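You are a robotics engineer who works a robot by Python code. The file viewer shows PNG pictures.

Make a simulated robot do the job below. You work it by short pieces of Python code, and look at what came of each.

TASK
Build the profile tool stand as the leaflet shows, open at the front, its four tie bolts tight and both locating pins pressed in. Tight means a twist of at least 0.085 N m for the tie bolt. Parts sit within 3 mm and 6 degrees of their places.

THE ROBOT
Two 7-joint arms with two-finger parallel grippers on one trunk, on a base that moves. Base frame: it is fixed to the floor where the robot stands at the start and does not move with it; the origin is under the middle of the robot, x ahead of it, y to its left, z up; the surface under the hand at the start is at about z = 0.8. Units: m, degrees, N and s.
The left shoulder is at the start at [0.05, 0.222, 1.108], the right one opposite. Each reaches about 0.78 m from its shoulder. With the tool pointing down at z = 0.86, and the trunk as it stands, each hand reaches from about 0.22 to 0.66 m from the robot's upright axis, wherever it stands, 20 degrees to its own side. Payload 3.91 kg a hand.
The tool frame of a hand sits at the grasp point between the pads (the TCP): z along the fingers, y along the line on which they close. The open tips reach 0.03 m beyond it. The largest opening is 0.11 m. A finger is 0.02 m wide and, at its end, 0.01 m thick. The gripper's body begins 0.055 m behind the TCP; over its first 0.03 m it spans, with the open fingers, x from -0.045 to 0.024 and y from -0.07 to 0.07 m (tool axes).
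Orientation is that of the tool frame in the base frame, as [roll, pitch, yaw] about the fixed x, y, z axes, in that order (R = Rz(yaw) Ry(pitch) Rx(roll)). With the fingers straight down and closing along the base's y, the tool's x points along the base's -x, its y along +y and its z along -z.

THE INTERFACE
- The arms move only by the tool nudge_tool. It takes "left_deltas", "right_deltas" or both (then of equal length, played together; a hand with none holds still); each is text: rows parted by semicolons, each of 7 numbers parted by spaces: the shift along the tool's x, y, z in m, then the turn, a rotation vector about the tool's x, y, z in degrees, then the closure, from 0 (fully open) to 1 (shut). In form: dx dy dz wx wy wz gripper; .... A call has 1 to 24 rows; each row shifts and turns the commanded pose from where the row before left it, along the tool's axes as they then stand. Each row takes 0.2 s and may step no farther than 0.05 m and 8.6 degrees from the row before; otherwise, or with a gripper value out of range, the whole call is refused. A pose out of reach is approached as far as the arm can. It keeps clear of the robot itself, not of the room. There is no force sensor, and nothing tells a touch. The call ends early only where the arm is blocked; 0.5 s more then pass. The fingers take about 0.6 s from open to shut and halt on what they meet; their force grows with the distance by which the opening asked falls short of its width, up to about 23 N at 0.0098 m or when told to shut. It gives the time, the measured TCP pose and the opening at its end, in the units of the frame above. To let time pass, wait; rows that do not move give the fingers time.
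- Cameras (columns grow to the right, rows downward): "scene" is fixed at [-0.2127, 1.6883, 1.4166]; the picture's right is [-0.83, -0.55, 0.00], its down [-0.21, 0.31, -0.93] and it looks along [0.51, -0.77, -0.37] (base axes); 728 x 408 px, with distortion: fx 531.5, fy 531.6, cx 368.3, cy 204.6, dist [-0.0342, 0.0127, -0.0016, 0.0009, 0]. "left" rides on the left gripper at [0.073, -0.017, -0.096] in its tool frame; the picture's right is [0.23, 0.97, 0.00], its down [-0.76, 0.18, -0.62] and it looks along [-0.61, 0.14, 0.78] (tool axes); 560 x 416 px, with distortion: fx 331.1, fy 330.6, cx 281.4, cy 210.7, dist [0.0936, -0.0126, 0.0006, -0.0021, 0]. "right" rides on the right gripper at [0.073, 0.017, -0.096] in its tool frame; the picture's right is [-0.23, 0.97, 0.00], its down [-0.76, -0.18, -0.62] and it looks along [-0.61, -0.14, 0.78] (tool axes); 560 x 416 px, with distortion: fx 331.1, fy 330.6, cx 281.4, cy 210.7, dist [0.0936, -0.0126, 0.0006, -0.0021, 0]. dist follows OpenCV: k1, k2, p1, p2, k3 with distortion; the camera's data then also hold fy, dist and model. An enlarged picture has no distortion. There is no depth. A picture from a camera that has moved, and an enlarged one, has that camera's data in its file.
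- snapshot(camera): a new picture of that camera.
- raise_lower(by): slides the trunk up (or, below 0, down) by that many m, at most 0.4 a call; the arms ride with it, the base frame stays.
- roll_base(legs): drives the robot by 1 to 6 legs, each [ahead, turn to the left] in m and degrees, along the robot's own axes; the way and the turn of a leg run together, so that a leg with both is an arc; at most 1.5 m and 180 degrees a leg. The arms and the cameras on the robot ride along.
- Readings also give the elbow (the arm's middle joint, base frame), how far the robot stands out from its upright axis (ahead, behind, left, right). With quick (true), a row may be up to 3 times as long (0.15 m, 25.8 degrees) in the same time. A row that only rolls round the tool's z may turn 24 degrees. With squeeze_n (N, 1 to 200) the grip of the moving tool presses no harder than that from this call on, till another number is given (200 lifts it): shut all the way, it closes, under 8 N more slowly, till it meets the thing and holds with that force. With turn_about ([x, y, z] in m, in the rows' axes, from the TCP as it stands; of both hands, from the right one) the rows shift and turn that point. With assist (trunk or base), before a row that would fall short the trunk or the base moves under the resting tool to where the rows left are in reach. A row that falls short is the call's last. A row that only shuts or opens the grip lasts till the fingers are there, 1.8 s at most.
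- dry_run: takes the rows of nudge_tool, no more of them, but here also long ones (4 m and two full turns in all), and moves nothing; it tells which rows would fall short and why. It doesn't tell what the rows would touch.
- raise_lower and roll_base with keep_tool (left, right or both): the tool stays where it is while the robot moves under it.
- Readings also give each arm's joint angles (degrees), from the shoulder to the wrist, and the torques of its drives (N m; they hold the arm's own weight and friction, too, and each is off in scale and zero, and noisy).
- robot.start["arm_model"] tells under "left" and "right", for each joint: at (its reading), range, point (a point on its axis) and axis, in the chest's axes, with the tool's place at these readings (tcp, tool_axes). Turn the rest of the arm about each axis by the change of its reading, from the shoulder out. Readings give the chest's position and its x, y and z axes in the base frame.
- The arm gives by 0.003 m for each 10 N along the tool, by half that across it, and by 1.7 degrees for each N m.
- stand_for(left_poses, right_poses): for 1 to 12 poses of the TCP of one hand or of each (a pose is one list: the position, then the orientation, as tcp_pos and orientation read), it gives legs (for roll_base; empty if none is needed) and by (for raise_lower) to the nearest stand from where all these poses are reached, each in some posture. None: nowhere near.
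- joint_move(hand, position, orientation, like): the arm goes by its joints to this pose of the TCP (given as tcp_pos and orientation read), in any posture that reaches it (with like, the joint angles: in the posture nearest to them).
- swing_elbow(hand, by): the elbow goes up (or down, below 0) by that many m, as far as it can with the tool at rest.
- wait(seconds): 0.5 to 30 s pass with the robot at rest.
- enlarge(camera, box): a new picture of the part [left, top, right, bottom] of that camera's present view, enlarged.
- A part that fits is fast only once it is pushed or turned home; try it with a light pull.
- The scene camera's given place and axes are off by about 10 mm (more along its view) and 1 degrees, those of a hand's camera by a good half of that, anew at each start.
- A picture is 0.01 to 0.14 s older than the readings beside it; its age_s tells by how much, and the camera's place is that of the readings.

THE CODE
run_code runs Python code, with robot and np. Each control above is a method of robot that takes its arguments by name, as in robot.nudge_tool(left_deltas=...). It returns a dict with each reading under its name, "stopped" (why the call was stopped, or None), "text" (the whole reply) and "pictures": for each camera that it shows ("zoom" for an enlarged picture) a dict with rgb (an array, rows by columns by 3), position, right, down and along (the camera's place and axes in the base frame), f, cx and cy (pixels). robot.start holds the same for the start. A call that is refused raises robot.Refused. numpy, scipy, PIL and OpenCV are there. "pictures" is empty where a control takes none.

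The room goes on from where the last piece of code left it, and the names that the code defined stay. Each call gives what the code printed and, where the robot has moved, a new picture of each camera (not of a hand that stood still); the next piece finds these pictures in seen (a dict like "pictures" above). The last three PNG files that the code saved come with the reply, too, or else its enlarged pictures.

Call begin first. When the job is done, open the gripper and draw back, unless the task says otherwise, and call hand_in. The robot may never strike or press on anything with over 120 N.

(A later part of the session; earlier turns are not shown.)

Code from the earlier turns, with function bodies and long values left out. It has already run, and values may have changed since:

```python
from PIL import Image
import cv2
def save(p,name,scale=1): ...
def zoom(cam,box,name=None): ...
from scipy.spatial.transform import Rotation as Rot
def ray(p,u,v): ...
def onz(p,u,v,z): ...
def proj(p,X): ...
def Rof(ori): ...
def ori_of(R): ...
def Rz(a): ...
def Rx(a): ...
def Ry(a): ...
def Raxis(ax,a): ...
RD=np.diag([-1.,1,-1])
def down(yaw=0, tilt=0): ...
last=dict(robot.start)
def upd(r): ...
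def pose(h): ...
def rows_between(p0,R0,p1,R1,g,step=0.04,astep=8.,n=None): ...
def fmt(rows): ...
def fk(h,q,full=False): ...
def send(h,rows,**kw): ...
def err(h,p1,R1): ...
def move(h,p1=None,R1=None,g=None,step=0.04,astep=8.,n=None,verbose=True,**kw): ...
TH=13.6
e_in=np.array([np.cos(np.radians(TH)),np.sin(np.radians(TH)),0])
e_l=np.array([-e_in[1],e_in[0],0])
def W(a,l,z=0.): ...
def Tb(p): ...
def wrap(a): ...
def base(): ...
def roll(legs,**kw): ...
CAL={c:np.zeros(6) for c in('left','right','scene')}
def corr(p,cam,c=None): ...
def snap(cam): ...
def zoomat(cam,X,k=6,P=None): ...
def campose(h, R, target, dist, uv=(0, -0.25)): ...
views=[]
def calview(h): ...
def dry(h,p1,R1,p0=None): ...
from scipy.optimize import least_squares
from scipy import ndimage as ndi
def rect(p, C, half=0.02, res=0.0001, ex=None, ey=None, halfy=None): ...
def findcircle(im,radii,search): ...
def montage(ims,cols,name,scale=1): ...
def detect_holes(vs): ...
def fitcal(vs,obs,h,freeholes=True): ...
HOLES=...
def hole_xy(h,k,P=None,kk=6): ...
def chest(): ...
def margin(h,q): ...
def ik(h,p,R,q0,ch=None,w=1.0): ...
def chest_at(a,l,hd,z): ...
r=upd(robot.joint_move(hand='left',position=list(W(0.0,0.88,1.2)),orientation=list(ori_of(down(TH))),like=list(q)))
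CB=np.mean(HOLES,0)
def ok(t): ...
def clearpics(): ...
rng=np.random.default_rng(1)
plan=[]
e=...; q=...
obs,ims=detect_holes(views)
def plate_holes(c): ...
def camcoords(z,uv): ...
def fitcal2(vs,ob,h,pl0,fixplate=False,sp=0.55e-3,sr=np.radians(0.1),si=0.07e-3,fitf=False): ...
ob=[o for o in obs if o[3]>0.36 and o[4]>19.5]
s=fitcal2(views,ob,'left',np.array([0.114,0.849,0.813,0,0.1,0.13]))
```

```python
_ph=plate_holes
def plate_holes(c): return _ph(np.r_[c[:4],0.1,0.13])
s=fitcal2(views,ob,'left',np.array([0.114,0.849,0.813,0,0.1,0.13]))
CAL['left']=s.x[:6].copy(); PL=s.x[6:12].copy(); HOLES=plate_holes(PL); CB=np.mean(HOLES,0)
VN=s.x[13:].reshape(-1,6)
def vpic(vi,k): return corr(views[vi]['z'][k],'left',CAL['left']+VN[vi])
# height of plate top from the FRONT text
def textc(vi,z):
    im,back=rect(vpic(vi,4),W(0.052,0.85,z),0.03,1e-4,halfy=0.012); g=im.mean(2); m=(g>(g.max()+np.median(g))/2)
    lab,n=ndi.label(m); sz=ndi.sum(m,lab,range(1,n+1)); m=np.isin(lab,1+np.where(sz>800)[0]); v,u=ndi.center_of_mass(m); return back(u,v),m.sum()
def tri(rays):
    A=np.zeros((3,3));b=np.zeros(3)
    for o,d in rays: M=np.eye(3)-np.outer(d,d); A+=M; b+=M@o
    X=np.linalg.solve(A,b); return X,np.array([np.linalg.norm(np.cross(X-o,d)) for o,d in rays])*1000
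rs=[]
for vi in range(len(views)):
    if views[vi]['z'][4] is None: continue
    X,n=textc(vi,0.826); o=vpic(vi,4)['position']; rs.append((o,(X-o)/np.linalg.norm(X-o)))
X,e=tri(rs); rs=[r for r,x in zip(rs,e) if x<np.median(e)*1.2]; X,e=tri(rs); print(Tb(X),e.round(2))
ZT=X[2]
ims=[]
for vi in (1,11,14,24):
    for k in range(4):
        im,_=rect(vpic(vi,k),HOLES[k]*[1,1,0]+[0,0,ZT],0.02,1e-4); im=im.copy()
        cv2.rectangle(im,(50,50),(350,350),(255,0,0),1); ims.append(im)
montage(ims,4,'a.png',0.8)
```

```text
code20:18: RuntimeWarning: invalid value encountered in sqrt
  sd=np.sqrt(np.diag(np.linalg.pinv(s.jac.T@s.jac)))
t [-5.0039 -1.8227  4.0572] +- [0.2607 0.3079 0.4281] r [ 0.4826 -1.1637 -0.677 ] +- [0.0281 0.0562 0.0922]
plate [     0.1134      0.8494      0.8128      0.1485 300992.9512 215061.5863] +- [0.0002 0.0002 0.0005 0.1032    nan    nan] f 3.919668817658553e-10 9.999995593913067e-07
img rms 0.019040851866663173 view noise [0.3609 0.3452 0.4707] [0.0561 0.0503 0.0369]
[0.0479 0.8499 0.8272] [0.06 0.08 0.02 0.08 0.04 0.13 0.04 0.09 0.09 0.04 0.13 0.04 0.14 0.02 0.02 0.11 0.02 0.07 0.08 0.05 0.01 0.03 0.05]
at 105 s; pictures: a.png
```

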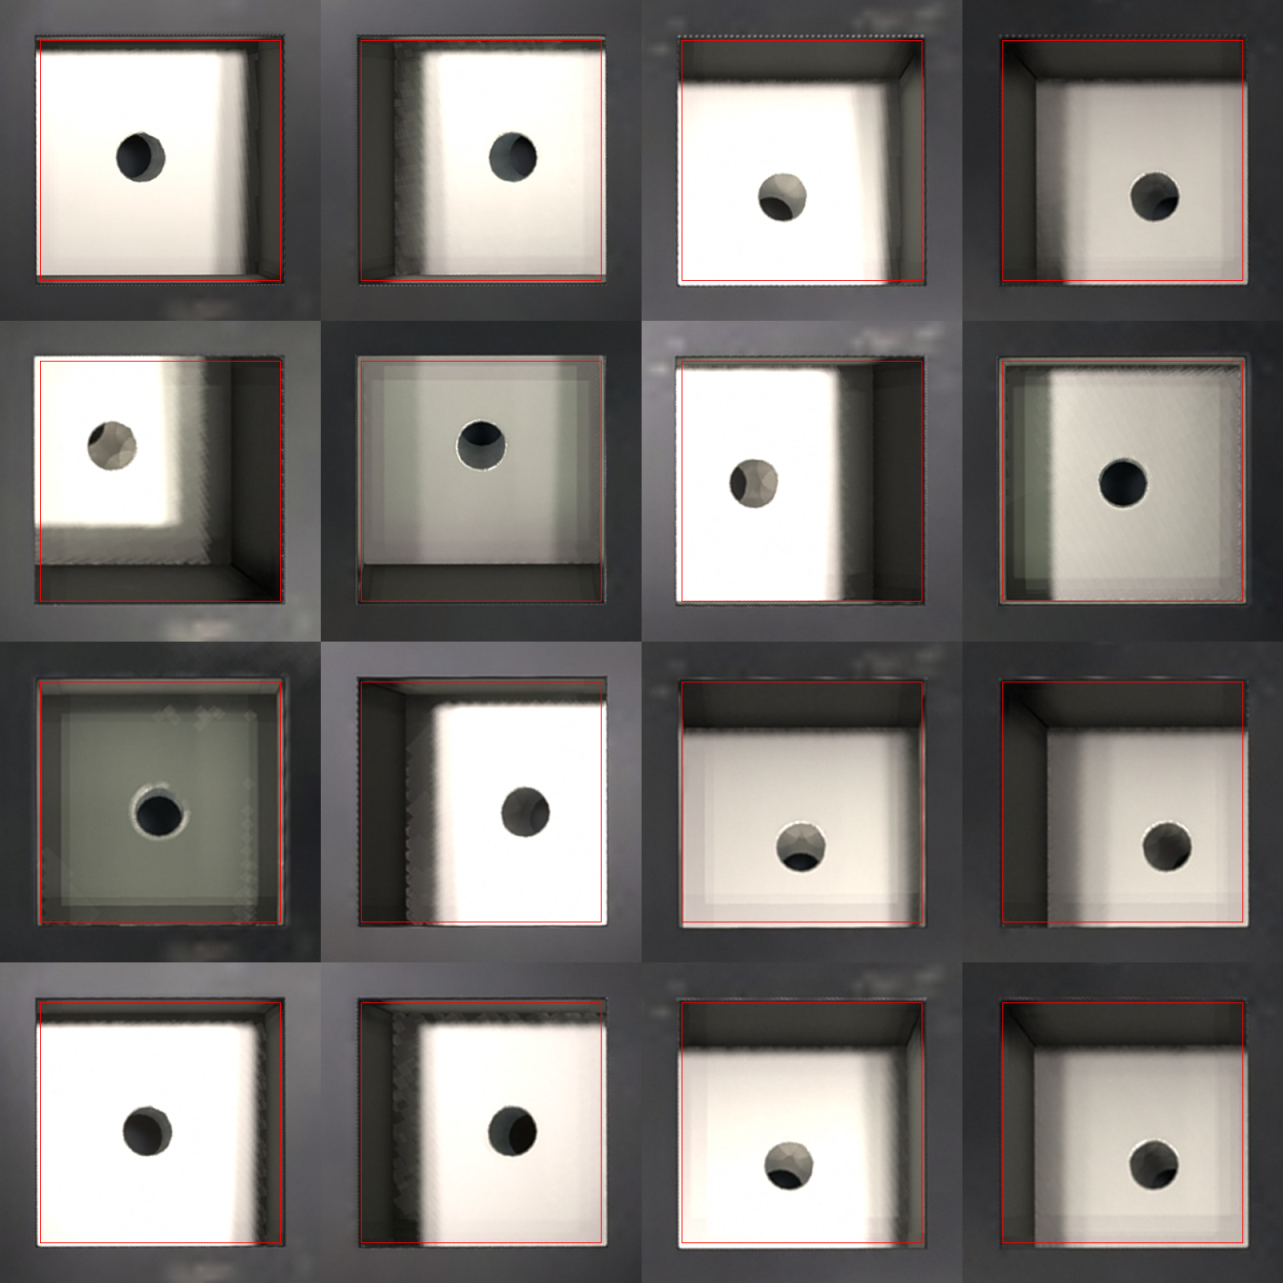

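```python
def camA(p): return np.array([p['right'],p['down'],p['along']]).T
def setpose(p,o,A):
    q=dict(p); q['position']=o; q['right'],q['down'],q['along']=A.T; return q
def pnp(P,Xs,Ds,sp=0.55e-3,sr=np.radians(0.09),si=0.04e-3):
    o0=P['position']; A0=camA(P); Xs=np.array(Xs); Ds=np.array(Ds)
    def f(x):
        A=A0@Rot.from_rotvec(x[3:]).as_matrix(); X=(Xs-o0-x[:3])@A
        return np.r_[((X[:,:2]-Ds[:,:2]*X[:,2:])/si).ravel(),x[:3]/sp,x[3:]/sr]
    s=least_squares(f,np.zeros(6),x_scale=1e-3)
    return o0+s.x[:3],A0@Rot.from_rotvec(s.x[3:]).as_matrix(),s.fun[:-6]*si*1000
def vcam(h,ks=(0,1,2,3)):
    P=snap(h); Xs=[];Ds=[]
    for k in ks:
        z=zoomat(h,HOLES[k],6,P); im,back=rect(z,HOLES[k],0.009,1.5e-4); s,u,v,r=findcircle(im,[21],24)
        if s>0.33: Xs.append(HOLES[k]); Ds.append(camcoords(z,proj(z,back(u,v))[0]))
    o,A,e=pnp(P,Xs,Ds); return P,o,A,e
pairs=[]
def addpair(h,P):
    p,R=pose(h); r=corr(P['raw'],h,np.zeros(6)); pairs.append((h,R.T@(r['position']-p),R.T@camA(r)))
def mount(h):
    t=np.mean([a[1] for a in pairs if a[0]==h],0); A=Rot.from_matrix([a[2] for a in pairs if a[0]==h]).mean().as_matrix()
    return t+A@CAL[h][:3],A@Rot.from_rotvec(CAL[h][3:]).as_matrix()
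move('left',W(0.085,0.85,0.98),down(TH))
log=[]
seq=[[0,0,0]]+[[.3,0,0]]*8+[[-.3,0,0]]*8+[[0,.3,0]]*6+[[0,-.3,0]]*6+[[0,0,-5],[0,0,5],[0,0,-5],[0,0,5],[5,0,0],[-5,0,0],[0,5,0],[0,-5,0]]
c=np.zeros(3)
for d in seq:
    send('left',[list(np.array(d)/1000)+[0,0,0,0]]); c=c+d
    P,o,A,e=vcam('left'); addpair('left',P); log.append((c.copy(),o,A,pose('left')[0],np.abs(e).max(),last['clock']))
t,M=mount('left'); print(t,M)
p0=None
for c,o,A,pr,e,ck in log:
    R=A@M.T; p=o-R@t
    if p0 is None: p0=p;R0_=R
    print(c.round(1),(R0_.T@(p-p0)*1000).round(2),np.degrees(Rot.from_matrix(R0_.T@R).as_rotvec()).round(2),(R0_.T@(pr-p0)*1000).round(1),round(e,2),ck)
Image.fromarray(P['rgb'][:8,:8]).save('a.png')
```

```text
left at [0.287  0.9432 0.9807] err mm [ 0.9 -0.5  0.7] deg [ 0.15  0.24 -0.  ] w 0.11
[ 0.0698 -0.0217 -0.0911] [[ 0.2244 -0.7641 -0.6048]
 [ 0.9742  0.1907  0.1206]
 [ 0.0231 -0.6162  0.7872]]
[0. 0. 0.] [0. 0. 0.] [0. 0. 0.] [ 0.2 -0.6  0.3] 0.01 106.3
[0.3 0.  0. ] [ 0.2  -0.09 -0.13] [0. 0. 0.] [-0.3 -1.1  0.5] 0.02 106.6
[0.6 0.  0. ] [ 0.61  0.86 -0.17] [ 0.   -0.03 -0.07] [ 0.2  1.6 -0.2] 0.02 107.0
[0.9 0.  0. ] [ 0.67  0.84 -0.24] [-0.01 -0.03 -0.03] [ 0.2  1.6 -0.2] 0.02 107.3
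[1.2 0.  0. ] [ 0.65  0.88 -0.18] [-0.01 -0.04 -0.04] [ 0.2  1.6 -0.2] 0.01 107.6
[1.5 0.  0. ] [ 1.64  0.29 -0.05] [-0.03 -0.02  0.01] [ 2.3 -0.3  0.4] 0.03 108.0
[1.8 0.  0. ] [ 1.8   1.41 -0.23] [ 0.01  0.03 -0.05] [2.3 1.9 0.3] 0.02 108.4
[2.1 0.  0. ] [ 1.83  1.43 -0.23] [-0.    0.04 -0.03] [2.3 1.9 0.3] 0.02 108.7
[2.4 0.  0. ] [ 2.8   0.88 -0.14] [-0.03  0.04 -0.02] [3.6 1.4 0.5] 0.02 109.1
[2.1 0.  0. ] [ 2.75  0.99 -0.21] [-0.04  0.04 -0.02] [3.5 1.5 0.5] 0.02 109.4
[1.8 0.  0. ] [ 2.2   2.3  -0.37] [-0.03 -0.02 -0.02] [2.1 2.5 0.1] 0.01 109.9
[1.5 0.  0. ] [ 2.26  2.3  -0.26] [-0.03  0.01 -0.04] [2.1 2.5 0.2] 0.02 110.2
[1.2 0.  0. ] [ 2.29  2.3  -0.16] [-0.03  0.01 -0.03] [2.2 2.5 0.3] 0.01 110.5
[0.9 0.  0. ] [ 1.91  1.32 -0.26] [-0.07  0.06 -0.01] [ 1.2  1.8 -0.6] 0.02 110.9
[0.6 0.  0. ] [ 1.85  1.3  -0.21] [-0.06  0.04 -0.04] [ 1.1  1.8 -0.6] 0.03 111.2
[0.3 0.  0. ] [1.27 1.01 0.05] [ 0.01 -0.04 -0.03] [1.  1.4 1. ] 0.01 111.9
[-0.  0.  0.] [ 0.1   1.42 -0.17] [-0.09  0.07 -0.08] [-0.1  1.6 -0.7] 0.03 112.3
[-0.   0.3  0. ] [ 0.11  1.33 -0.08] [-0.09  0.08 -0.06] [-0.   1.5 -0.7] 0.03 112.6
[-0.   0.6  0. ] [ 0.25  1.24 -0.07] [-0.1   0.07 -0.04] [-0.   1.5 -0.6] 0.03 112.9
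[-0.   0.9  0. ] [ 0.79  2.65 -0.08] [ 0.08  0.   -0.04] [ 0.4  2.2 -0.3] 0.02 113.4
[-0.   1.2  0. ] [0.11 2.68 0.09] [-0.03 -0.   -0.03] [-0.2  2.6 -0.4] 0.02 114.1
[-0.   1.5  0. ] [ 0.27  2.78 -0.05] [-0.03  0.01 -0.03] [-0.1  2.6 -0.4] 0.01 114.3
[-0.   1.8  0. ] [ 0.33  2.77 -0.05] [-0.03 -0.03 -0.03] [ 0.   2.4 -0.7] 0.01 114.6
[-0.   1.5  0. ] [ 0.29  2.83 -0.1 ] [-0.02 -0.01 -0.03] [ 0.   2.4 -0.7] 0.01 114.9
[-0.   1.2  0. ] [ 0.29  2.81 -0.11] [-0.03 -0.02 -0.03] [ 0.   2.4 -0.7] 0.01 115.2
[-0.   0.9  0. ] [ 0.27  2.83 -0.13] [-0.02 -0.   -0.04] [ 0.   2.4 -0.6] 0.01 115.5
[-0.   0.6  0. ] [ 0.27  2.8  -0.06] [-0.02 -0.01 -0.04] [ 0.   2.4 -0.6] 0.02 115.8
[-0.   0.3  0. ] [ 1.19  2.1  -0.01] [-0.09  0.05 -0.  ] [ 1.1  2.2 -0.1] 0.02 116.2
[-0. -0.  0.] [ 0.92  1.66 -0.21] [ 0.    0.02 -0.01] [1.7 1.9 0. ] 0.04 116.6
[-0. -0. -5.] [ 1.06  1.58 -4.29] [-0.01 -0.02 -0.03] [ 1.7  2.1 -4.4] 0.02 117.1
[-0. -0.  0.] [-0.02  1.8  -0.05] [-0.08  0.03 -0.06] [0.4 3.2 0.1] 0.03 117.8
[-0. -0. -5.] [ 0.11  1.71 -4.03] [-0.08 -0.02 -0.05] [-0.1  2.  -3.8] 0.01 118.2
[-0. -0.  0.] [0.99 1.16 0.03] [-0.09  0.04 -0.03] [-1.   2.3  0.4] 0.01 118.7
[ 5. -0.  0.] [5.86 0.98 0.05] [-0.06  0.06 -0.06] [6.1 0.5 0.9] 0.01 119.4
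[ 0. -0.  0.] [ 0.48  1.58 -0.13] [ 0.01 -0.02 -0.05] [-0.1  0.8 -0.2] 0.03 120.2
[0. 5. 0.] [ 0.68  5.62 -0.03] [-0.1   0.   -0.07] [ 0.9  5.6 -0.7] 0.02 120.9
[0. 0. 0.] [ 0.65  1.45 -0.14] [0.04 0.02 0.02] [0.4 0.1 0.2] 0.01 121.5
at 121 s; pictures: scene, left, a.png
```

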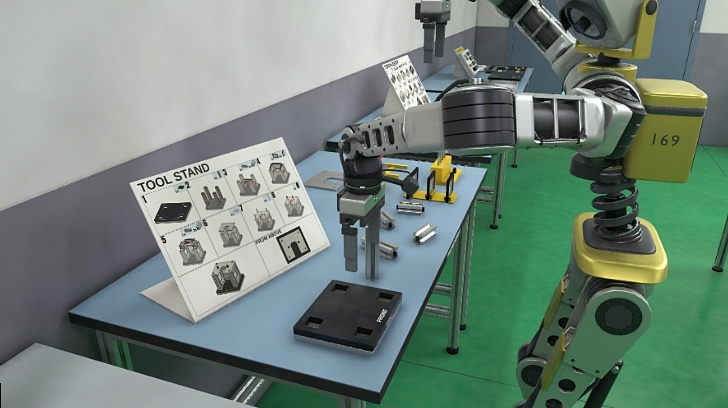

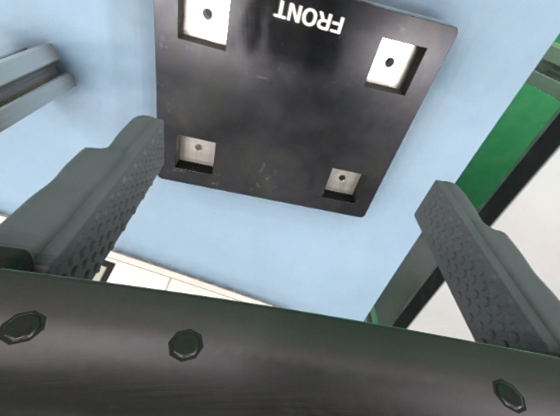

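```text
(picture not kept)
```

```python
def vtool(h,ks=(0,1,2,3)):
    P,o,A,e=vcam(h,ks); t,M=mount(h); R=A@M.T; return o-R@t,R
p0,R0_=vtool('left')
for by in [-0.002,-0.002,-0.005,-0.01,0.01,0.009,-0.001,0.001]:
    r=upd(robot.raise_lower(by=by)); p,R=vtool('left')
    print(by,(R0_.T@(p-p0)*1000).round(2),np.degrees(Rot.from_matrix(R0_.T@R).as_rotvec()).round(2),last['chest position'],last['left_joint angles'],last['clock'])
for i in range(4):
    send('left',[[0,0,0,0,0,0,0]]); p,R=vtool('left'); print('zero',(R0_.T@(p-p0)*1000).round(2),last['left_joint angles'])
upd(robot.wait(seconds=3)); p,R=vtool('left'); print('wait',(R0_.T@(p-p0)*1000).round(2))
Image.fromarray(P['rgb'][:8,:8]).save('a.png')
```

```text
-0.002 [ 0.08 -0.15  2.44] [-0.07  0.04 -0.05] [-0.0589, 0.557, 1.2173] [106.6, 56.0, -121.2, 103.5, 95.2, -71.3, 42.6] 122.1
-0.002 [0.29 0.42 4.27] [ 0.04  0.01 -0.02] [-0.0592, 0.5557, 1.2149] [107.4, 55.8, -122.1, 103.6, 95.6, -71.0, 42.5] 122.7
-0.005 [0.33 0.13 9.09] [-0.05  0.   -0.03] [-0.0594, 0.5546, 1.2104] [107.5, 55.8, -122.2, 103.6, 95.6, -70.9, 42.5] 123.5
-0.01 [ 0.52  0.37 18.93] [ 0.05 -0.05 -0.02] [-0.0584, 0.5558, 1.1997] [107.3, 55.9, -122.0, 103.6, 95.6, -71.1, 42.6] 124.4
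0.01 [0.19 0.13 9.9 ] [-0.05  0.05 -0.03] [-0.0593, 0.5553, 1.2058] [107.8, 55.9, -121.9, 103.7, 95.9, -71.5, 42.5] 125.2
0.009 [ 0.25 -0.04  0.67] [-0.12  0.02 -0.06] [-0.0595, 0.5546, 1.2159] [107.7, 55.9, -122.1, 103.7, 95.8, -71.3, 42.5] 126.1
-0.001 [ 0.24 -0.16  1.2 ] [-0.14  0.03 -0.06] [-0.0596, 0.5545, 1.2159] [107.6, 55.9, -122.1, 103.7, 95.7, -71.2, 42.6] 126.6
0.001 [0.47 0.06 0.33] [-0.04 -0.01 -0.02] [-0.0597, 0.5545, 1.2159] [107.7, 55.9, -122.0, 103.7, 95.8, -71.3, 42.5] 127.3
zero [0.39 0.13 0.27] [107.7, 55.9, -122.0, 103.7, 95.8, -71.3, 42.5]
zero [0.38 0.15 0.26] [107.7, 55.9, -122.0, 103.7, 95.8, -71.3, 42.5]
zero [0.36 0.23 0.28] [107.7, 55.9, -122.0, 103.7, 95.8, -71.3, 42.5]
zero [0.39 0.22 0.27] [107.7, 55.9, -122.0, 103.7, 95.8, -71.3, 42.5]
wait [0.36 0.2  0.28]
at 132 s; pictures: scene, a.png
```

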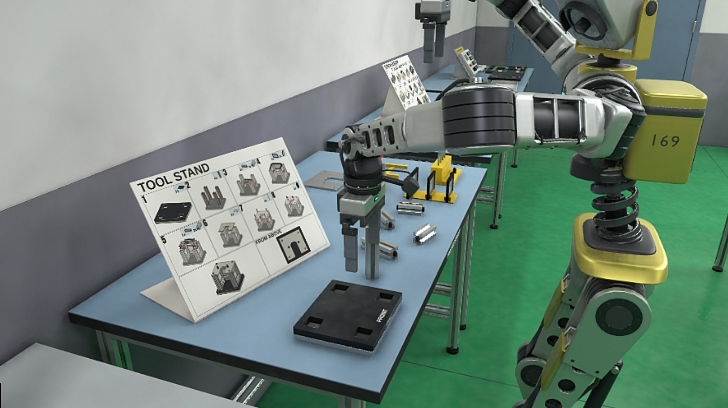

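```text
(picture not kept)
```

```python
def look(h,p,R,**kw):
    move(h,p,R,**kw); P=snap(h); addpair(h,P); return P
def grid(im,back=None,step=50):
    im=im.copy(); 
    for x in range(0,im.shape[1],step): cv2.line(im,(x,0),(x,6),(255,0,0),1); cv2.putText(im,str(x),(x+2,16),0,.35,(255,0,0))
    for y in range(0,im.shape[0],step): cv2.line(im,(0,y),(6,y),(255,0,0),1); cv2.putText(im,str(y),(8,y+4),0,.35,(255,0,0))
    return im
PA=look('left',W(0.11,0.66,1.02),down(TH,-10)); zA=zoomat('left',W(0.125,0.67,0.93),3,PA)
PB=look('left',W(0.08,0.70,1.0),down(TH-45,5)); zB=zoomat('left',W(0.125,0.67,0.93),3,PB)
montage([grid(zA['rgb']),grid(zB['rgb'])],2,'a.png')
```

```text
left at [0.3548 0.7642 1.0191] err mm [-0.3 -0.7 -0.9] deg [ 0.14 -0.17  0.18] w 0.11
left at [0.3172 0.7982 1.0002] err mm [0.7 1.4 0.2] deg [ 0.  -0.  -0.3] w 0.11
at 135 s; pictures: scene, left, a.png
```

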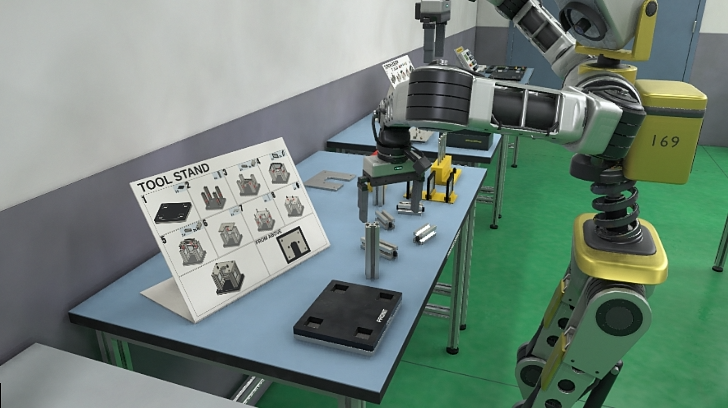

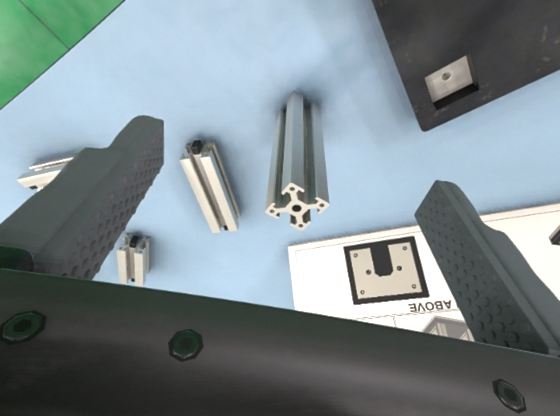

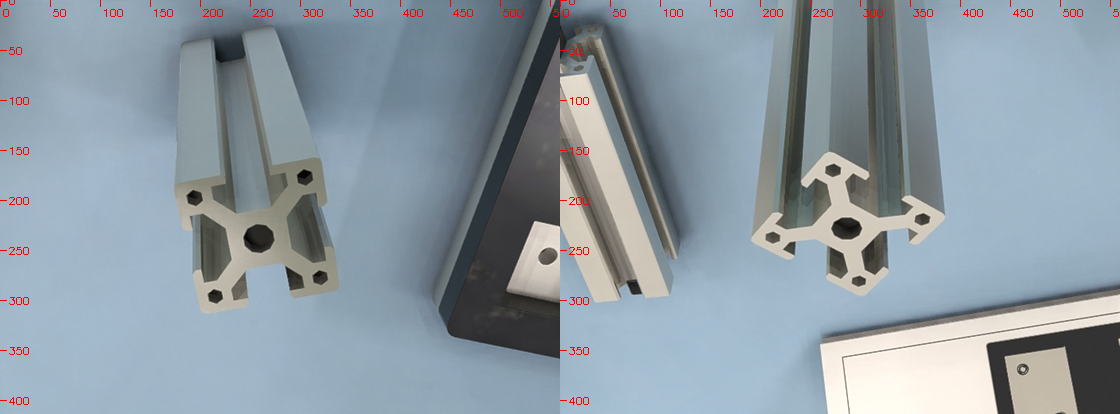

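```python
X,e=tri([ray(zA,259,238),ray(zB,846-560,229)]); print(Tb(X),e)
c=[onz(zA,u,v,X[2]) for u,v in[(195,197),(305,177),(320,277),(215,296)]]; print(np.array([Tb(x) for x in c]))
d=(c[1]+c[2]-c[0]-c[3]); yaw1=np.degrees(np.arctan2(d[1],d[0]))-90; print(yaw1-TH)
ex=Rz(yaw1)@np.array([0,-1.,0]); ey=Rz(yaw1)@np.array([-1.,0,0])
z6=zoomat('left',X,6,PB)
ims=[grid(rect(z,X,0.02,0.5e-4,ex,ey)[0],step=100) for z in (zA,z6)]
montage(ims,2,'a.png')
zb=zoomat('left',X*[1,1,0]+[0,0,0.805],6,PB); save(zb,'b.png',1.5)
P1=X.copy()
```

```text
[0.1328 0.6674 0.9287] [0.6888 0.6888]
[[0.1276 0.6527 0.9287]
 [0.1185 0.6735 0.9287]
 [0.1393 0.6827 0.9287]
 [0.1487 0.6619 0.9287]]
24.06201192360566
at 135 s; pictures: a.png, b.png
```

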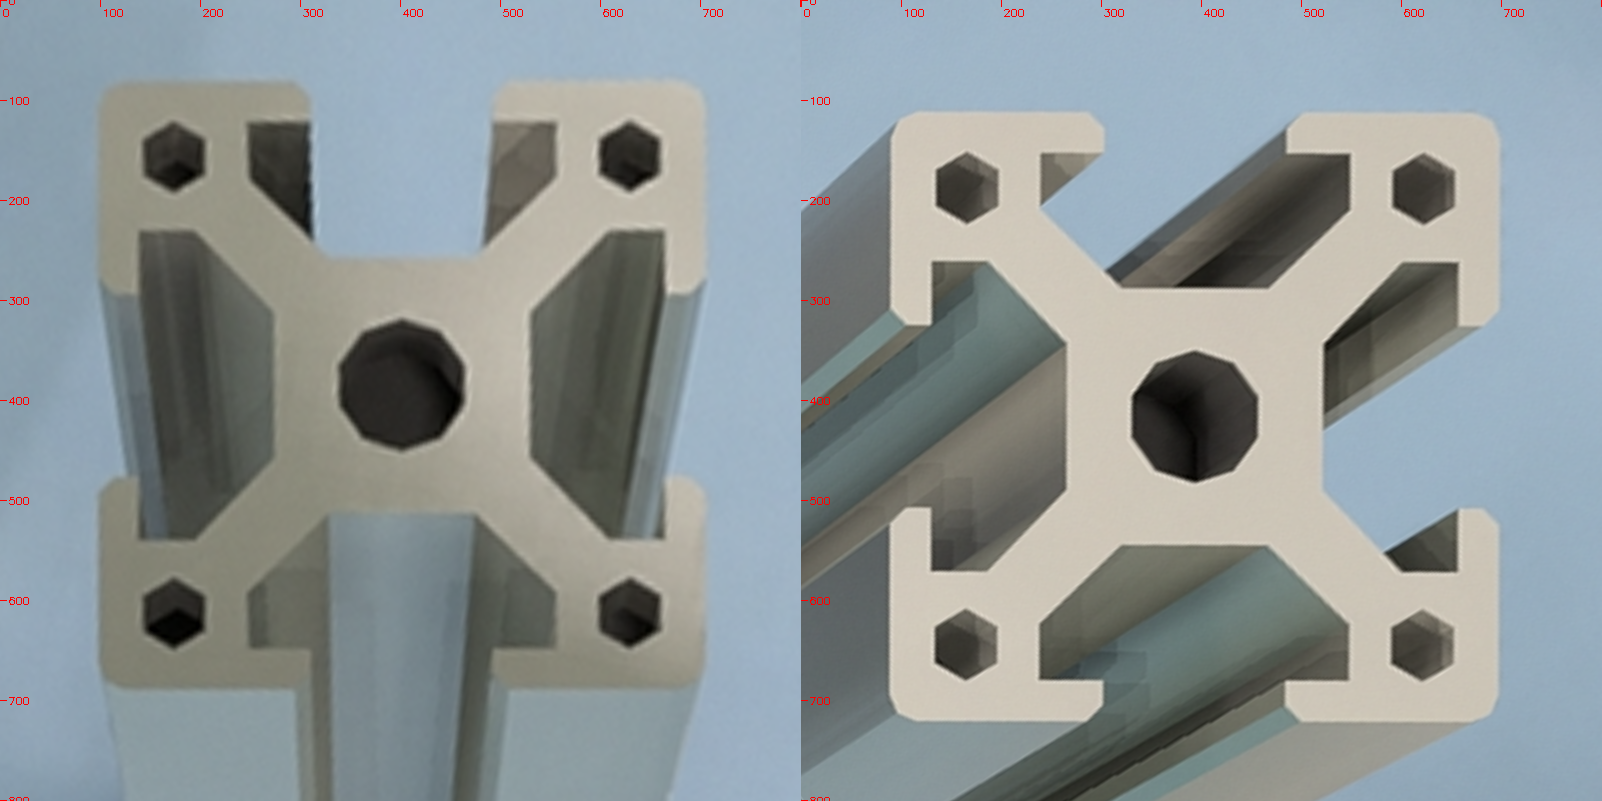

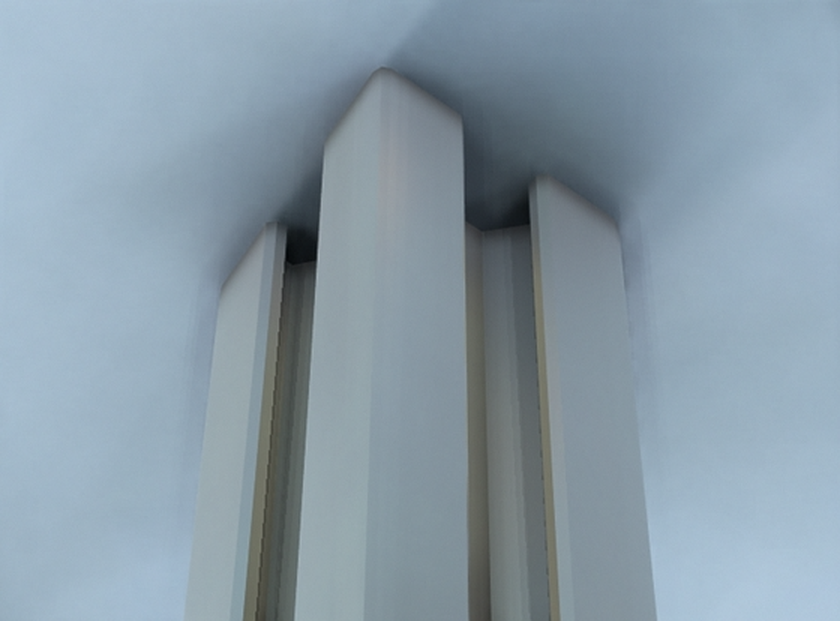

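```python
def section_segs():
    q=[(-13.4,15),(-5.25,15),None,(-4.5,14.2),(-4.5,13),(-7.65,13),(-7.65,10.1),(-3.7,6.35),(3.7,6.35),(7.65,10.1),(7.65,13),(4.5,13),(4.5,14.2),None,(5.25,15),(13.4,15)]
    S_=[]
    for k in range(4):
        R=Rz(90*k)
        for a,b in zip(q[:-1],q[1:]):
            if a and b: S_.append((R@np.array([*a,0])/1000,R@np.array([*b,0])/1000))
        S_+=circ(R@np.array([11.25,11.25,0])/1000,1.62e-3,6)
    return S_+circ(np.zeros(3),3.18e-3,12)
def circ(c,r,n=16,ex=np.array([1.,0,0]),ey=np.array([0,1.,0])):
    t=np.linspace(0,2*np.pi,n+1); P=[np.array(c)+r*(np.cos(a)*ex+np.sin(a)*ey) for a in t]; return list(zip(P[:-1],P[1:]))
def poly(pts,closed=True):
    P=[np.array(p,float) for p in pts]
    return list(zip(P,P[1:]+P[:1])) if closed else list(zip(P[:-1],P[1:]))
SEC=section_segs()
def xf(segs,p,R): return [(R@a+p,R@b+p) for a,b in segs]
def samples(segs,ds):
    P=[];T=[]
    for a,b in segs:
        Ln=np.linalg.norm(b-a); n=max(1,int(Ln/ds))
        for i in range(n): P.append(a+(b-a)*(i+.5)/n); T.append((b-a)/Ln)
    return np.array(P),np.array(T)
def find_edges(pic,X,T,rng_m,sig=1.0,thr=2.0):
    uv=proj(pic,X); t=proj(pic,X+T*1e-4)-uv; t/=np.linalg.norm(t,axis=1)[:,None]+1e-12; n=np.stack([-t[:,1],t[:,0]],1)
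    depth=(X-pic['position'])@pic['along']; sc=pic['f']/depth; R=max(2.5,np.median(sc)*rng_m)
    key=('blur',sig)
    if key not in pic: pic[key]=cv2.GaussianBlur(np.asarray(pic['rgb']).astype(np.float32),(0,0),sig)
    im=pic[key]; H,Wd=im.shape[:2]; s=np.arange(-R-1,R+1.01,0.5); acc=0
    for off in (-2,-1,0,1,2):
        g=(uv+t*off)[:,None,:]+n[:,None,:]*s[None,:,None]
        acc=acc+cv2.remap(im,g[...,0].astype(np.float32),g[...,1].astype(np.float32),cv2.INTER_LINEAR,borderMode=cv2.BORDER_REPLICATE)/5
    G=np.linalg.norm(np.gradient(acc,0.5,axis=1),axis=2)/np.sqrt(3)
    pk=np.zeros_like(G,bool); pk[:,1:-1]=(G[:,1:-1]>=G[:,2:])&(G[:,1:-1]>G[:,:-2])
    Wt=np.sqrt(G)*pk*np.exp(-0.5*(s/(R*0.8))**2); i=np.clip(Wt.argmax(1),1,len(s)-2); k=np.arange(len(i))
    a,b,c=G[k,i-1],G[k,i],G[k,i+1]; d=s[i]+0.5*np.clip(0.5*(a-c)/(a-2*b+c-1e-9),-1,1)
    good=(Wt.max(1)>0)&(b>thr)&(uv[:,0]>R+3)&(uv[:,0]<Wd-R-3)&(uv[:,1]>R+3)&(uv[:,1]<H-R-3)&(depth>0.02)
    return uv+n*d[:,None],n,good,sc
def fitobj(items,p0,R0,sp=(5e-3,)*3,sr=(5,5,5),rngs=(1.5e-3,0.8e-3,0.4e-3,0.25e-3),ds=0.7e-3,si=0.15e-3,thr=2.0,verbose=True):
    # items: list of (pic, segs in object frame); priors in world axes
    p0=np.array(p0,float); x=np.zeros(6); SM=[samples(sg,ds) for _,sg in items]; sp=np.array(sp); sr=np.radians(sr)
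    def ps(x): return p0+x[:3],Rot.from_rotvec(x[3:]).as_matrix()@R0
    for rg in rngs:
      for rep in range(2):
        p,R=ps(x); E=[]
        for (pic,_),(P,T) in zip(items,SM):
            uv,n,g,sc=find_edges(pic,P@R.T+p,T@R.T,rg,thr=thr); E.append((pic,P[g],uv[g],n[g],sc[g]))
        fs=max(rg/5,0.04e-3)
        def f(x,raw=False):
            p,R=ps(x); e=np.concatenate([((proj(pic,P@R.T+p)-uv)*n).sum(1)/sc for pic,P,uv,n,sc in E if len(P)])
            if raw: return e
            e=np.sign(e)*fs*np.sqrt(np.log1p((e/fs)**2))
            return np.r_[e/si,x[:3]/sp,x[3:]/sr]
        x=least_squares(f,x,x_scale=1e-3).x
    e=f(x,True); N=sum(len(s[0]) for s in SM)
    if verbose: print('fit: n',len(e),'/',N,'med|e| mm %.3f'%(np.median(np.abs(e))*1000),'in0.1: %.2f'%(np.abs(e)<1e-4).mean(),'moved',(x[:3]*1000).round(2),np.degrees(x[3:]).round(2))
    return ps(x)
def draw(pic,segs,col=(255,0,0),im=None):
    im=np.asarray(pic['rgb']).astype(np.uint8).copy() if im is None else im
    for a,b in segs:
        if min((a-pic['position'])@pic['along'],(b-pic['position'])@pic['along'])<0.02: continue
        u=proj(pic,np.linspace(a,b,6 if 'dist' in pic else 2))
        if np.abs(u).max()>2e4: continue
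        cv2.polylines(im,[np.round(u*16).astype(np.int32)],False,col,1,cv2.LINE_AA,4)
    return im
def yawof(R): return np.degrees(np.arctan2(R[1,0],R[0,0]))
res=[]
for z in (zA,zB,z6):
    p,R=fitobj([(z,SEC)],P1*[1,1,0]+[0,0,0.9308],Rz(yaw1),sr=(.05,.05,3),rngs=(3e-3,1.5e-3,.8e-3,.4e-3,.25e-3)); print(Tb(p),yawof(R)-TH); res.append((p,R))
montage([draw(z,xf(SEC,*r)) for z,r in zip((zA,zB,z6),res)],3,'a.png')
```

```text
fit: n 328 / 328 med|e| mm 0.030 in0.1: 0.91 moved [-0.21 -0.21  0.32] [ 0.   -0.    0.05]
[0.1326 0.6672 0.9311] 24.116112259994296
fit: n 328 / 328 med|e| mm 0.033 in0.1: 0.93 moved [-2.91  0.38  0.16] [ 0.   -0.   -0.14]
[0.1301 0.6684 0.931 ] 23.92517777042314
fit: n 328 / 328 med|e| mm 0.021 in0.1: 0.89 moved [-2.84  0.4   0.14] [ 0.   -0.   -0.13]
[0.1302 0.6685 0.9309] 23.935737195619694
at 135 s; pictures: a.png
```

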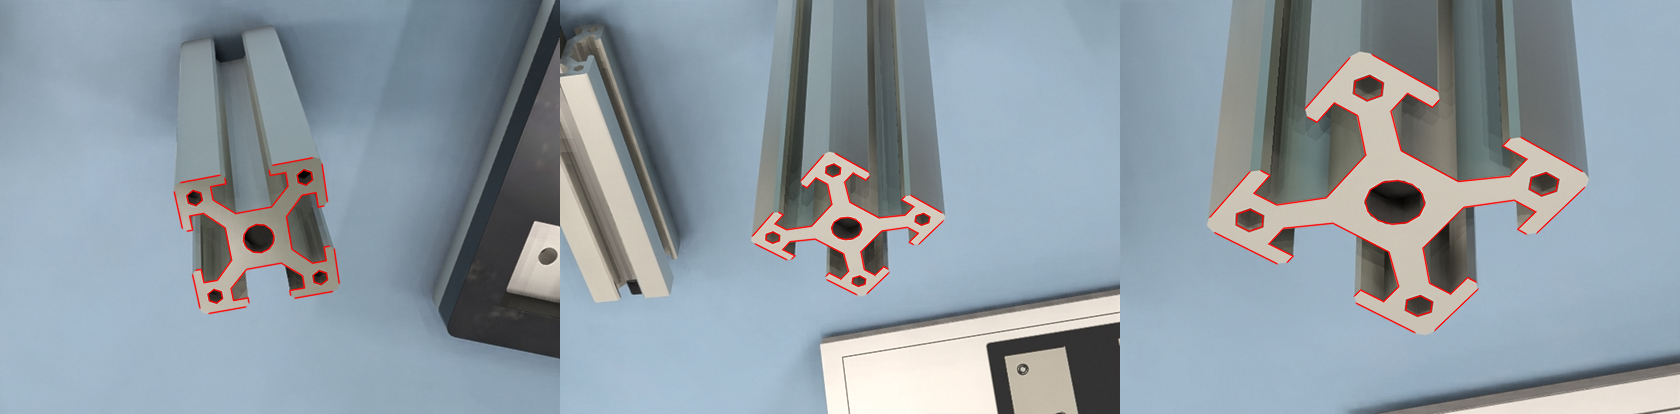

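```python
def G(w): return 1-w/0.11
def setgrip(h,g,**kw):
    r=send(h,[[0,0,0,0,0,0,g]],**kw); print('width',last[h+'_width']); return r
def toolof(P):
    t,M=mount(P['cam']); R=camA(P)@M.T; return P['position']-R@t,R
def fitpost(h,p,R,P=None,k=4,**kw):
    P=snap(h) if P is None else P; z=zoomat(h,p,k,P)
    p,R=fitobj([(z,SEC)],p,R,sr=(.1,.1,3),sp=(5e-3,5e-3,1e-3),rngs=(3e-3,1.5e-3,.8e-3,.4e-3,.25e-3),**kw); return p,R,z
p1=W(0.131,0.668,0.931); Rp=Rz(TH+24)
P=look('left',p1+[0,0,0.05],down(TH+24),g=G(0.07))
p1,Rp,z=fitpost('left',p1,Rp,P); tp,tR=toolof(P); print(Tb(p1),yawof(Rp)-TH,'in tool',tR.T@(p1-tp)*1000)
Image.fromarray(draw(z,xf(SEC,p1,Rp))).save('a.png')
```

```text
left at [0.3728 0.7766 0.9816] err mm [-0.8 -1.1  0.6] deg [-0.09  0.44  0.4 ] w 0.0701
fit: n 326 / 328 med|e| mm 0.026 in0.1: 0.85 moved [ 0.93  0.53 -0.05] [ 0.01 -0.   -0.05]
[0.132  0.6683 0.931 ] 23.953019077247212 in tool [-2.1751  0.4213 50.6467]
at 137 s; pictures: scene, left, a.png
```

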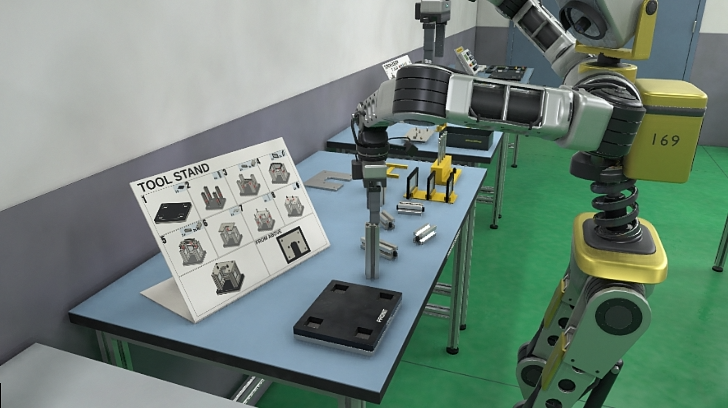

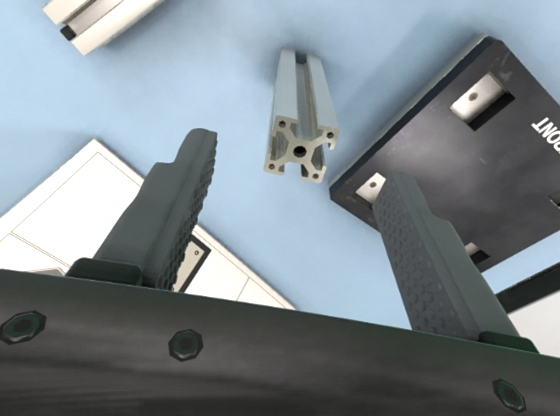

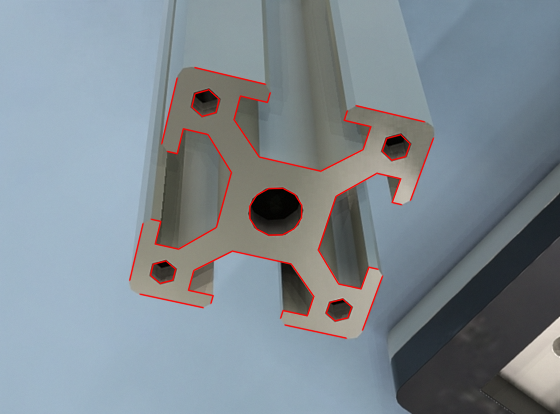

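```python
def rel(h,d,R=None,**kw):
    # shift the commanded pose by d (world), no use of noisy readings
    p,R0=pose(h); return move(h,p+np.array(d),R0 if R is None else R,**kw)
rel('left',p1+[0,0,-0.012]-tp,Rz(yawof(Rp))@RD@tR.T@pose('left')[1],g=G(0.05),step=0.02)
p1,Rp,z=fitpost('left',p1,Rp); tp,tR=toolof(z); print(Tb(p1),yawof(Rp)-TH,'in tool',tR.T@(p1-tp)*1000)
setgrip('left',G(0.036)); setgrip('left',1.0)
p1,Rp,z=fitpost('left',p1,Rp); tp,tR=toolof(z); print(Tb(p1),yawof(Rp)-TH,'in tool',tR.T@(p1-tp)*1000)
inh=(tR.T@(p1-tp),tR.T@Rp)
rel('left',[0,0,0.05],step=0.015)
Image.fromarray(draw(z,xf(SEC,p1,Rp))).save('a.png')
```

```text
left at [0.3757 0.7796 0.9171] err mm [ 1.8  1.4 -1.8] deg [ 0.21 -0.17 -0.26] w 0.0499
fit: n 319 / 328 med|e| mm 0.025 in0.1: 0.85 moved [ 0.07 -0.57  0.57] [ 0.02 -0.03  0.04]
[0.132  0.6677 0.9315] 23.99791713879887 in tool [  1.1213  -0.1324 -14.0435]
width 0.0363
width 0.0299
fit: n 297 / 328 med|e| mm 0.033 in0.1: 0.82 moved [ 1.19 -1.2  -0.91] [ 0.01  0.02 -0.11]
[0.1328 0.6663 0.9306] 23.888631375620328 in tool [  0.8651  -0.3406 -12.8304]
left at [0.3757 0.7795 0.9681] err mm [ 1.5  1.4 -0.1] deg [0.08 0.06 0.  ] w 0.0299
at 141 s; pictures: scene, left, a.png
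```

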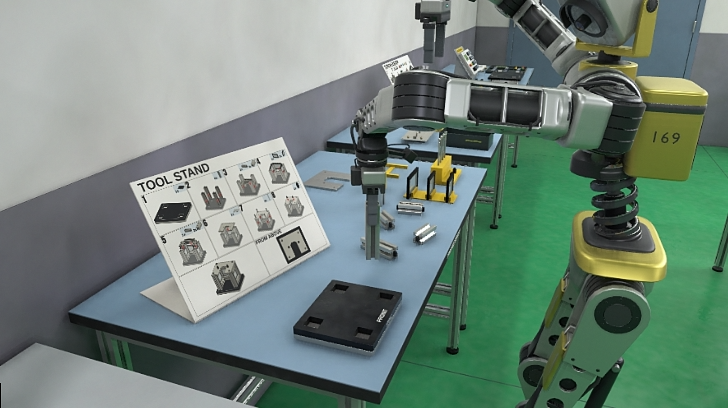

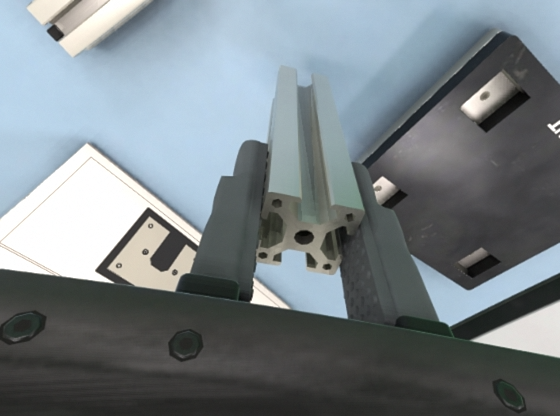

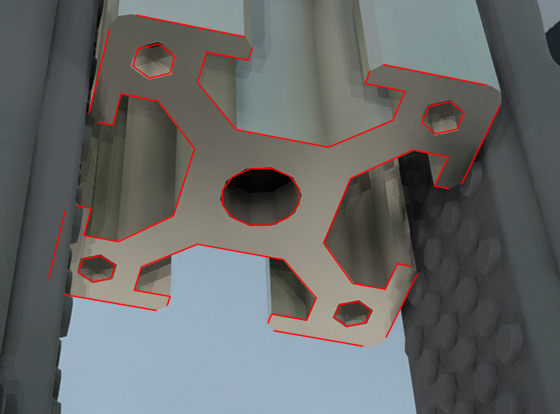

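```python
PLEN=0.13
def post_side(z0,z1,bottom):
    S_=[]
    for s_ in(-1,1):
        S_+=[(np.array([-14.2,4.5*s_,z0])/1e3,np.array([-14.2,4.5*s_,z1])/1e3)] if s_==1 else []
        S_+=[(np.array([-15,5.25*s_,z0])/1e3,np.array([-15,5.25*s_,z1])/1e3)] if False else []
        if bottom: S_+=[(np.array([-15,5.6*s_,-130])/1e3,np.array([-15,13.2*s_,-130])/1e3)]
    S_+=[(np.array([-14.2,-4.5,z0])/1e3,np.array([-14.2,-4.5,z1])/1e3)]
    S_+=[(np.array([-14.56,14.56,z0])/1e3,np.array([-14.56,14.56,z1])/1e3),(np.array([-14.56,-14.56,z0])/1e3,np.array([-14.56,-14.56,z1])/1e3)][:0]
    if bottom: S_+=[(np.array([-6.35,-3.,-130])/1e3,np.array([-6.35,3.,-130])/1e3)]
    return S_
def inhand_post(h,inh,show=True):
    P=snap(h); addpair(h,P); tp,tR=toolof(P); p=tp+tR@inh[0]; R=tR@inh[1]
    zt=zoomat(h,p,4,P); zb=zoomat(h,p+R@[-0.012,0,-0.122],6,P)
    sb=post_side(-129,-95,True)
    p,R=fitobj([(zt,SEC),(zb,sb*3)],p,R,sr=(2,2,2),rngs=(1.5e-3,.8e-3,.4e-3,.25e-3))
    if show: montage([draw(zt,xf(SEC,p,R)),draw(zb,xf(sb,p,R)),zb['rgb']],3,'a.png')
    o=(tR.T@(p-tp),tR.T@R); print('in tool',(o[0]*1000).round(2),'bottom',((o[0]+o[1]@[0,0,-PLEN])*1000).round(2),'rot',np.degrees(Rot.from_matrix(o[1]@RD).as_rotvec()).round(2))
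    return o
inh=inhand_post('left',inh)
```

```text
fit: n 576 / 700 med|e| mm 0.011 in0.1: 0.91 moved [-0.05 -0.05  0.05] [0.08 0.08 0.08]
in tool [  0.94  -0.35 -12.88] bottom [  1.01  -0.16 117.12] rot [-0.08  0.03 -0.2 ]
at 141 s; pictures: a.png
```

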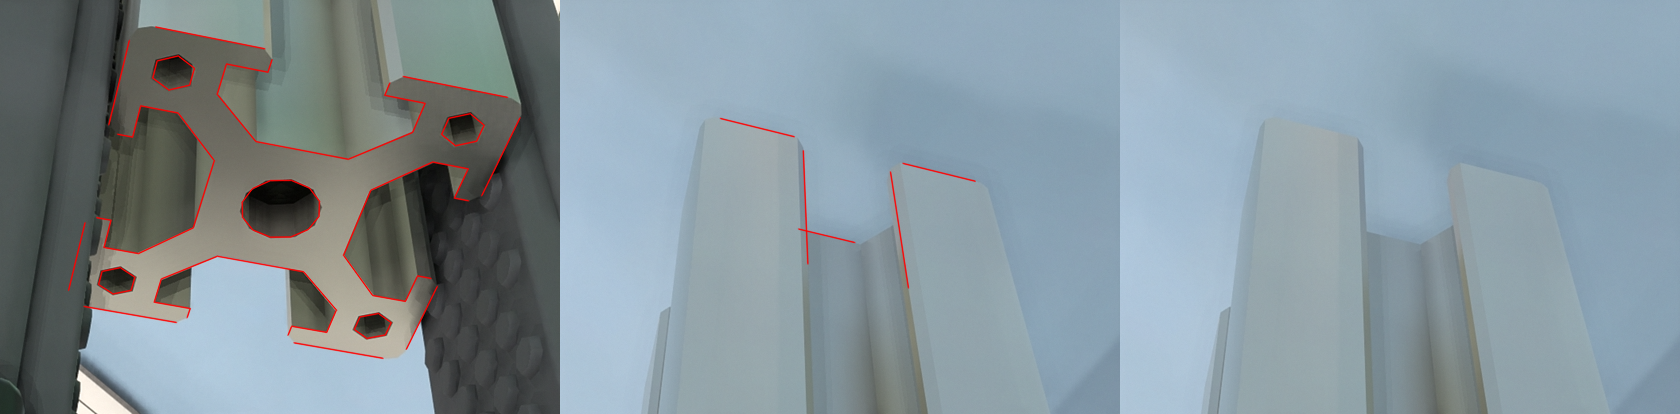

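```python
SY=TH+PL[3]; RS=Rz(SY); OS=CB*[1,1,0]   # stand frame: x to the back, y to the left
ZB=PL[2]; ZTOP=0.8269
def SW(x,y,z): return OS+RS@np.array([x,y,0.])+[0,0,z]
def St(p): return RS.T@(np.array(p)-OS)
PK=[(-.05,-.065),(-.05,.065),(.05,-.065),(.05,.065)]
def sq(cx,cy,z,hw,inset=0.001):
    o=[]
    for k in range(4):
        R=Rz(90*k); o.append((R@[hw,-hw+inset,0]+[cx,cy,z],R@[hw,hw-inset,0]+[cx,cy,z]))
    return o
ims=[]
for vi,k in[(1,0),(1,1),(1,2),(1,3)]:
    sx,sy=np.sign(PK[k]); im,_=rect(vpic(vi,k),SW(sx*.065,sy*.08,ZTOP),0.02,1e-4,-RS[:,1],-RS[:,0]); ims.append(grid(im))
montage(ims,4,'a.png')
for vi in (1,11,14,24):
  for k in range(4):
    p,R=fitobj([(vpic(vi,k),sq(0,0,0,0.0155))],SW(*PK[k],ZTOP),RS,sp=(1e-3,1e-3,1e-3),sr=(.01,.01,.5),rngs=(.5e-3,.3e-3),verbose=False); print(vi,k,(St(p)*1000).round(2),round(yawof(R)-SY,2))
```

```text
1 0 [-49.98 -65.27 824.89] 0.01
1 1 [-49.74  64.75 828.01] -0.04
1 2 [ 50.15 -65.08 826.39] -0.08
1 3 [ 50.58  65.47 824.81] 0.16
11 0 [-49.63 -64.49 828.04] 0.01
11 1 [-49.8   64.96 827.26] 0.06
11 2 [ 49.8  -64.57 827.79] 0.01
11 3 [ 50.1   65.03 825.47] 0.01
14 0 [-49.88 -64.97 825.55] 0.0
14 1 [-49.96  64.45 828.28] 0.02
14 2 [ 50.12 -65.   826.47] -0.05
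14 3 [ 49.91  64.88 827.09] 0.03
24 0 [-49.93 -65.   828.28] 0.01
24 1 [-49.97  64.47 828.75] 0.06
24 2 [ 50.21 -65.1  826.16] -0.09
24 3 [ 50.38  65.15 825.83] 0.0
at 141 s; pictures: a.png
```

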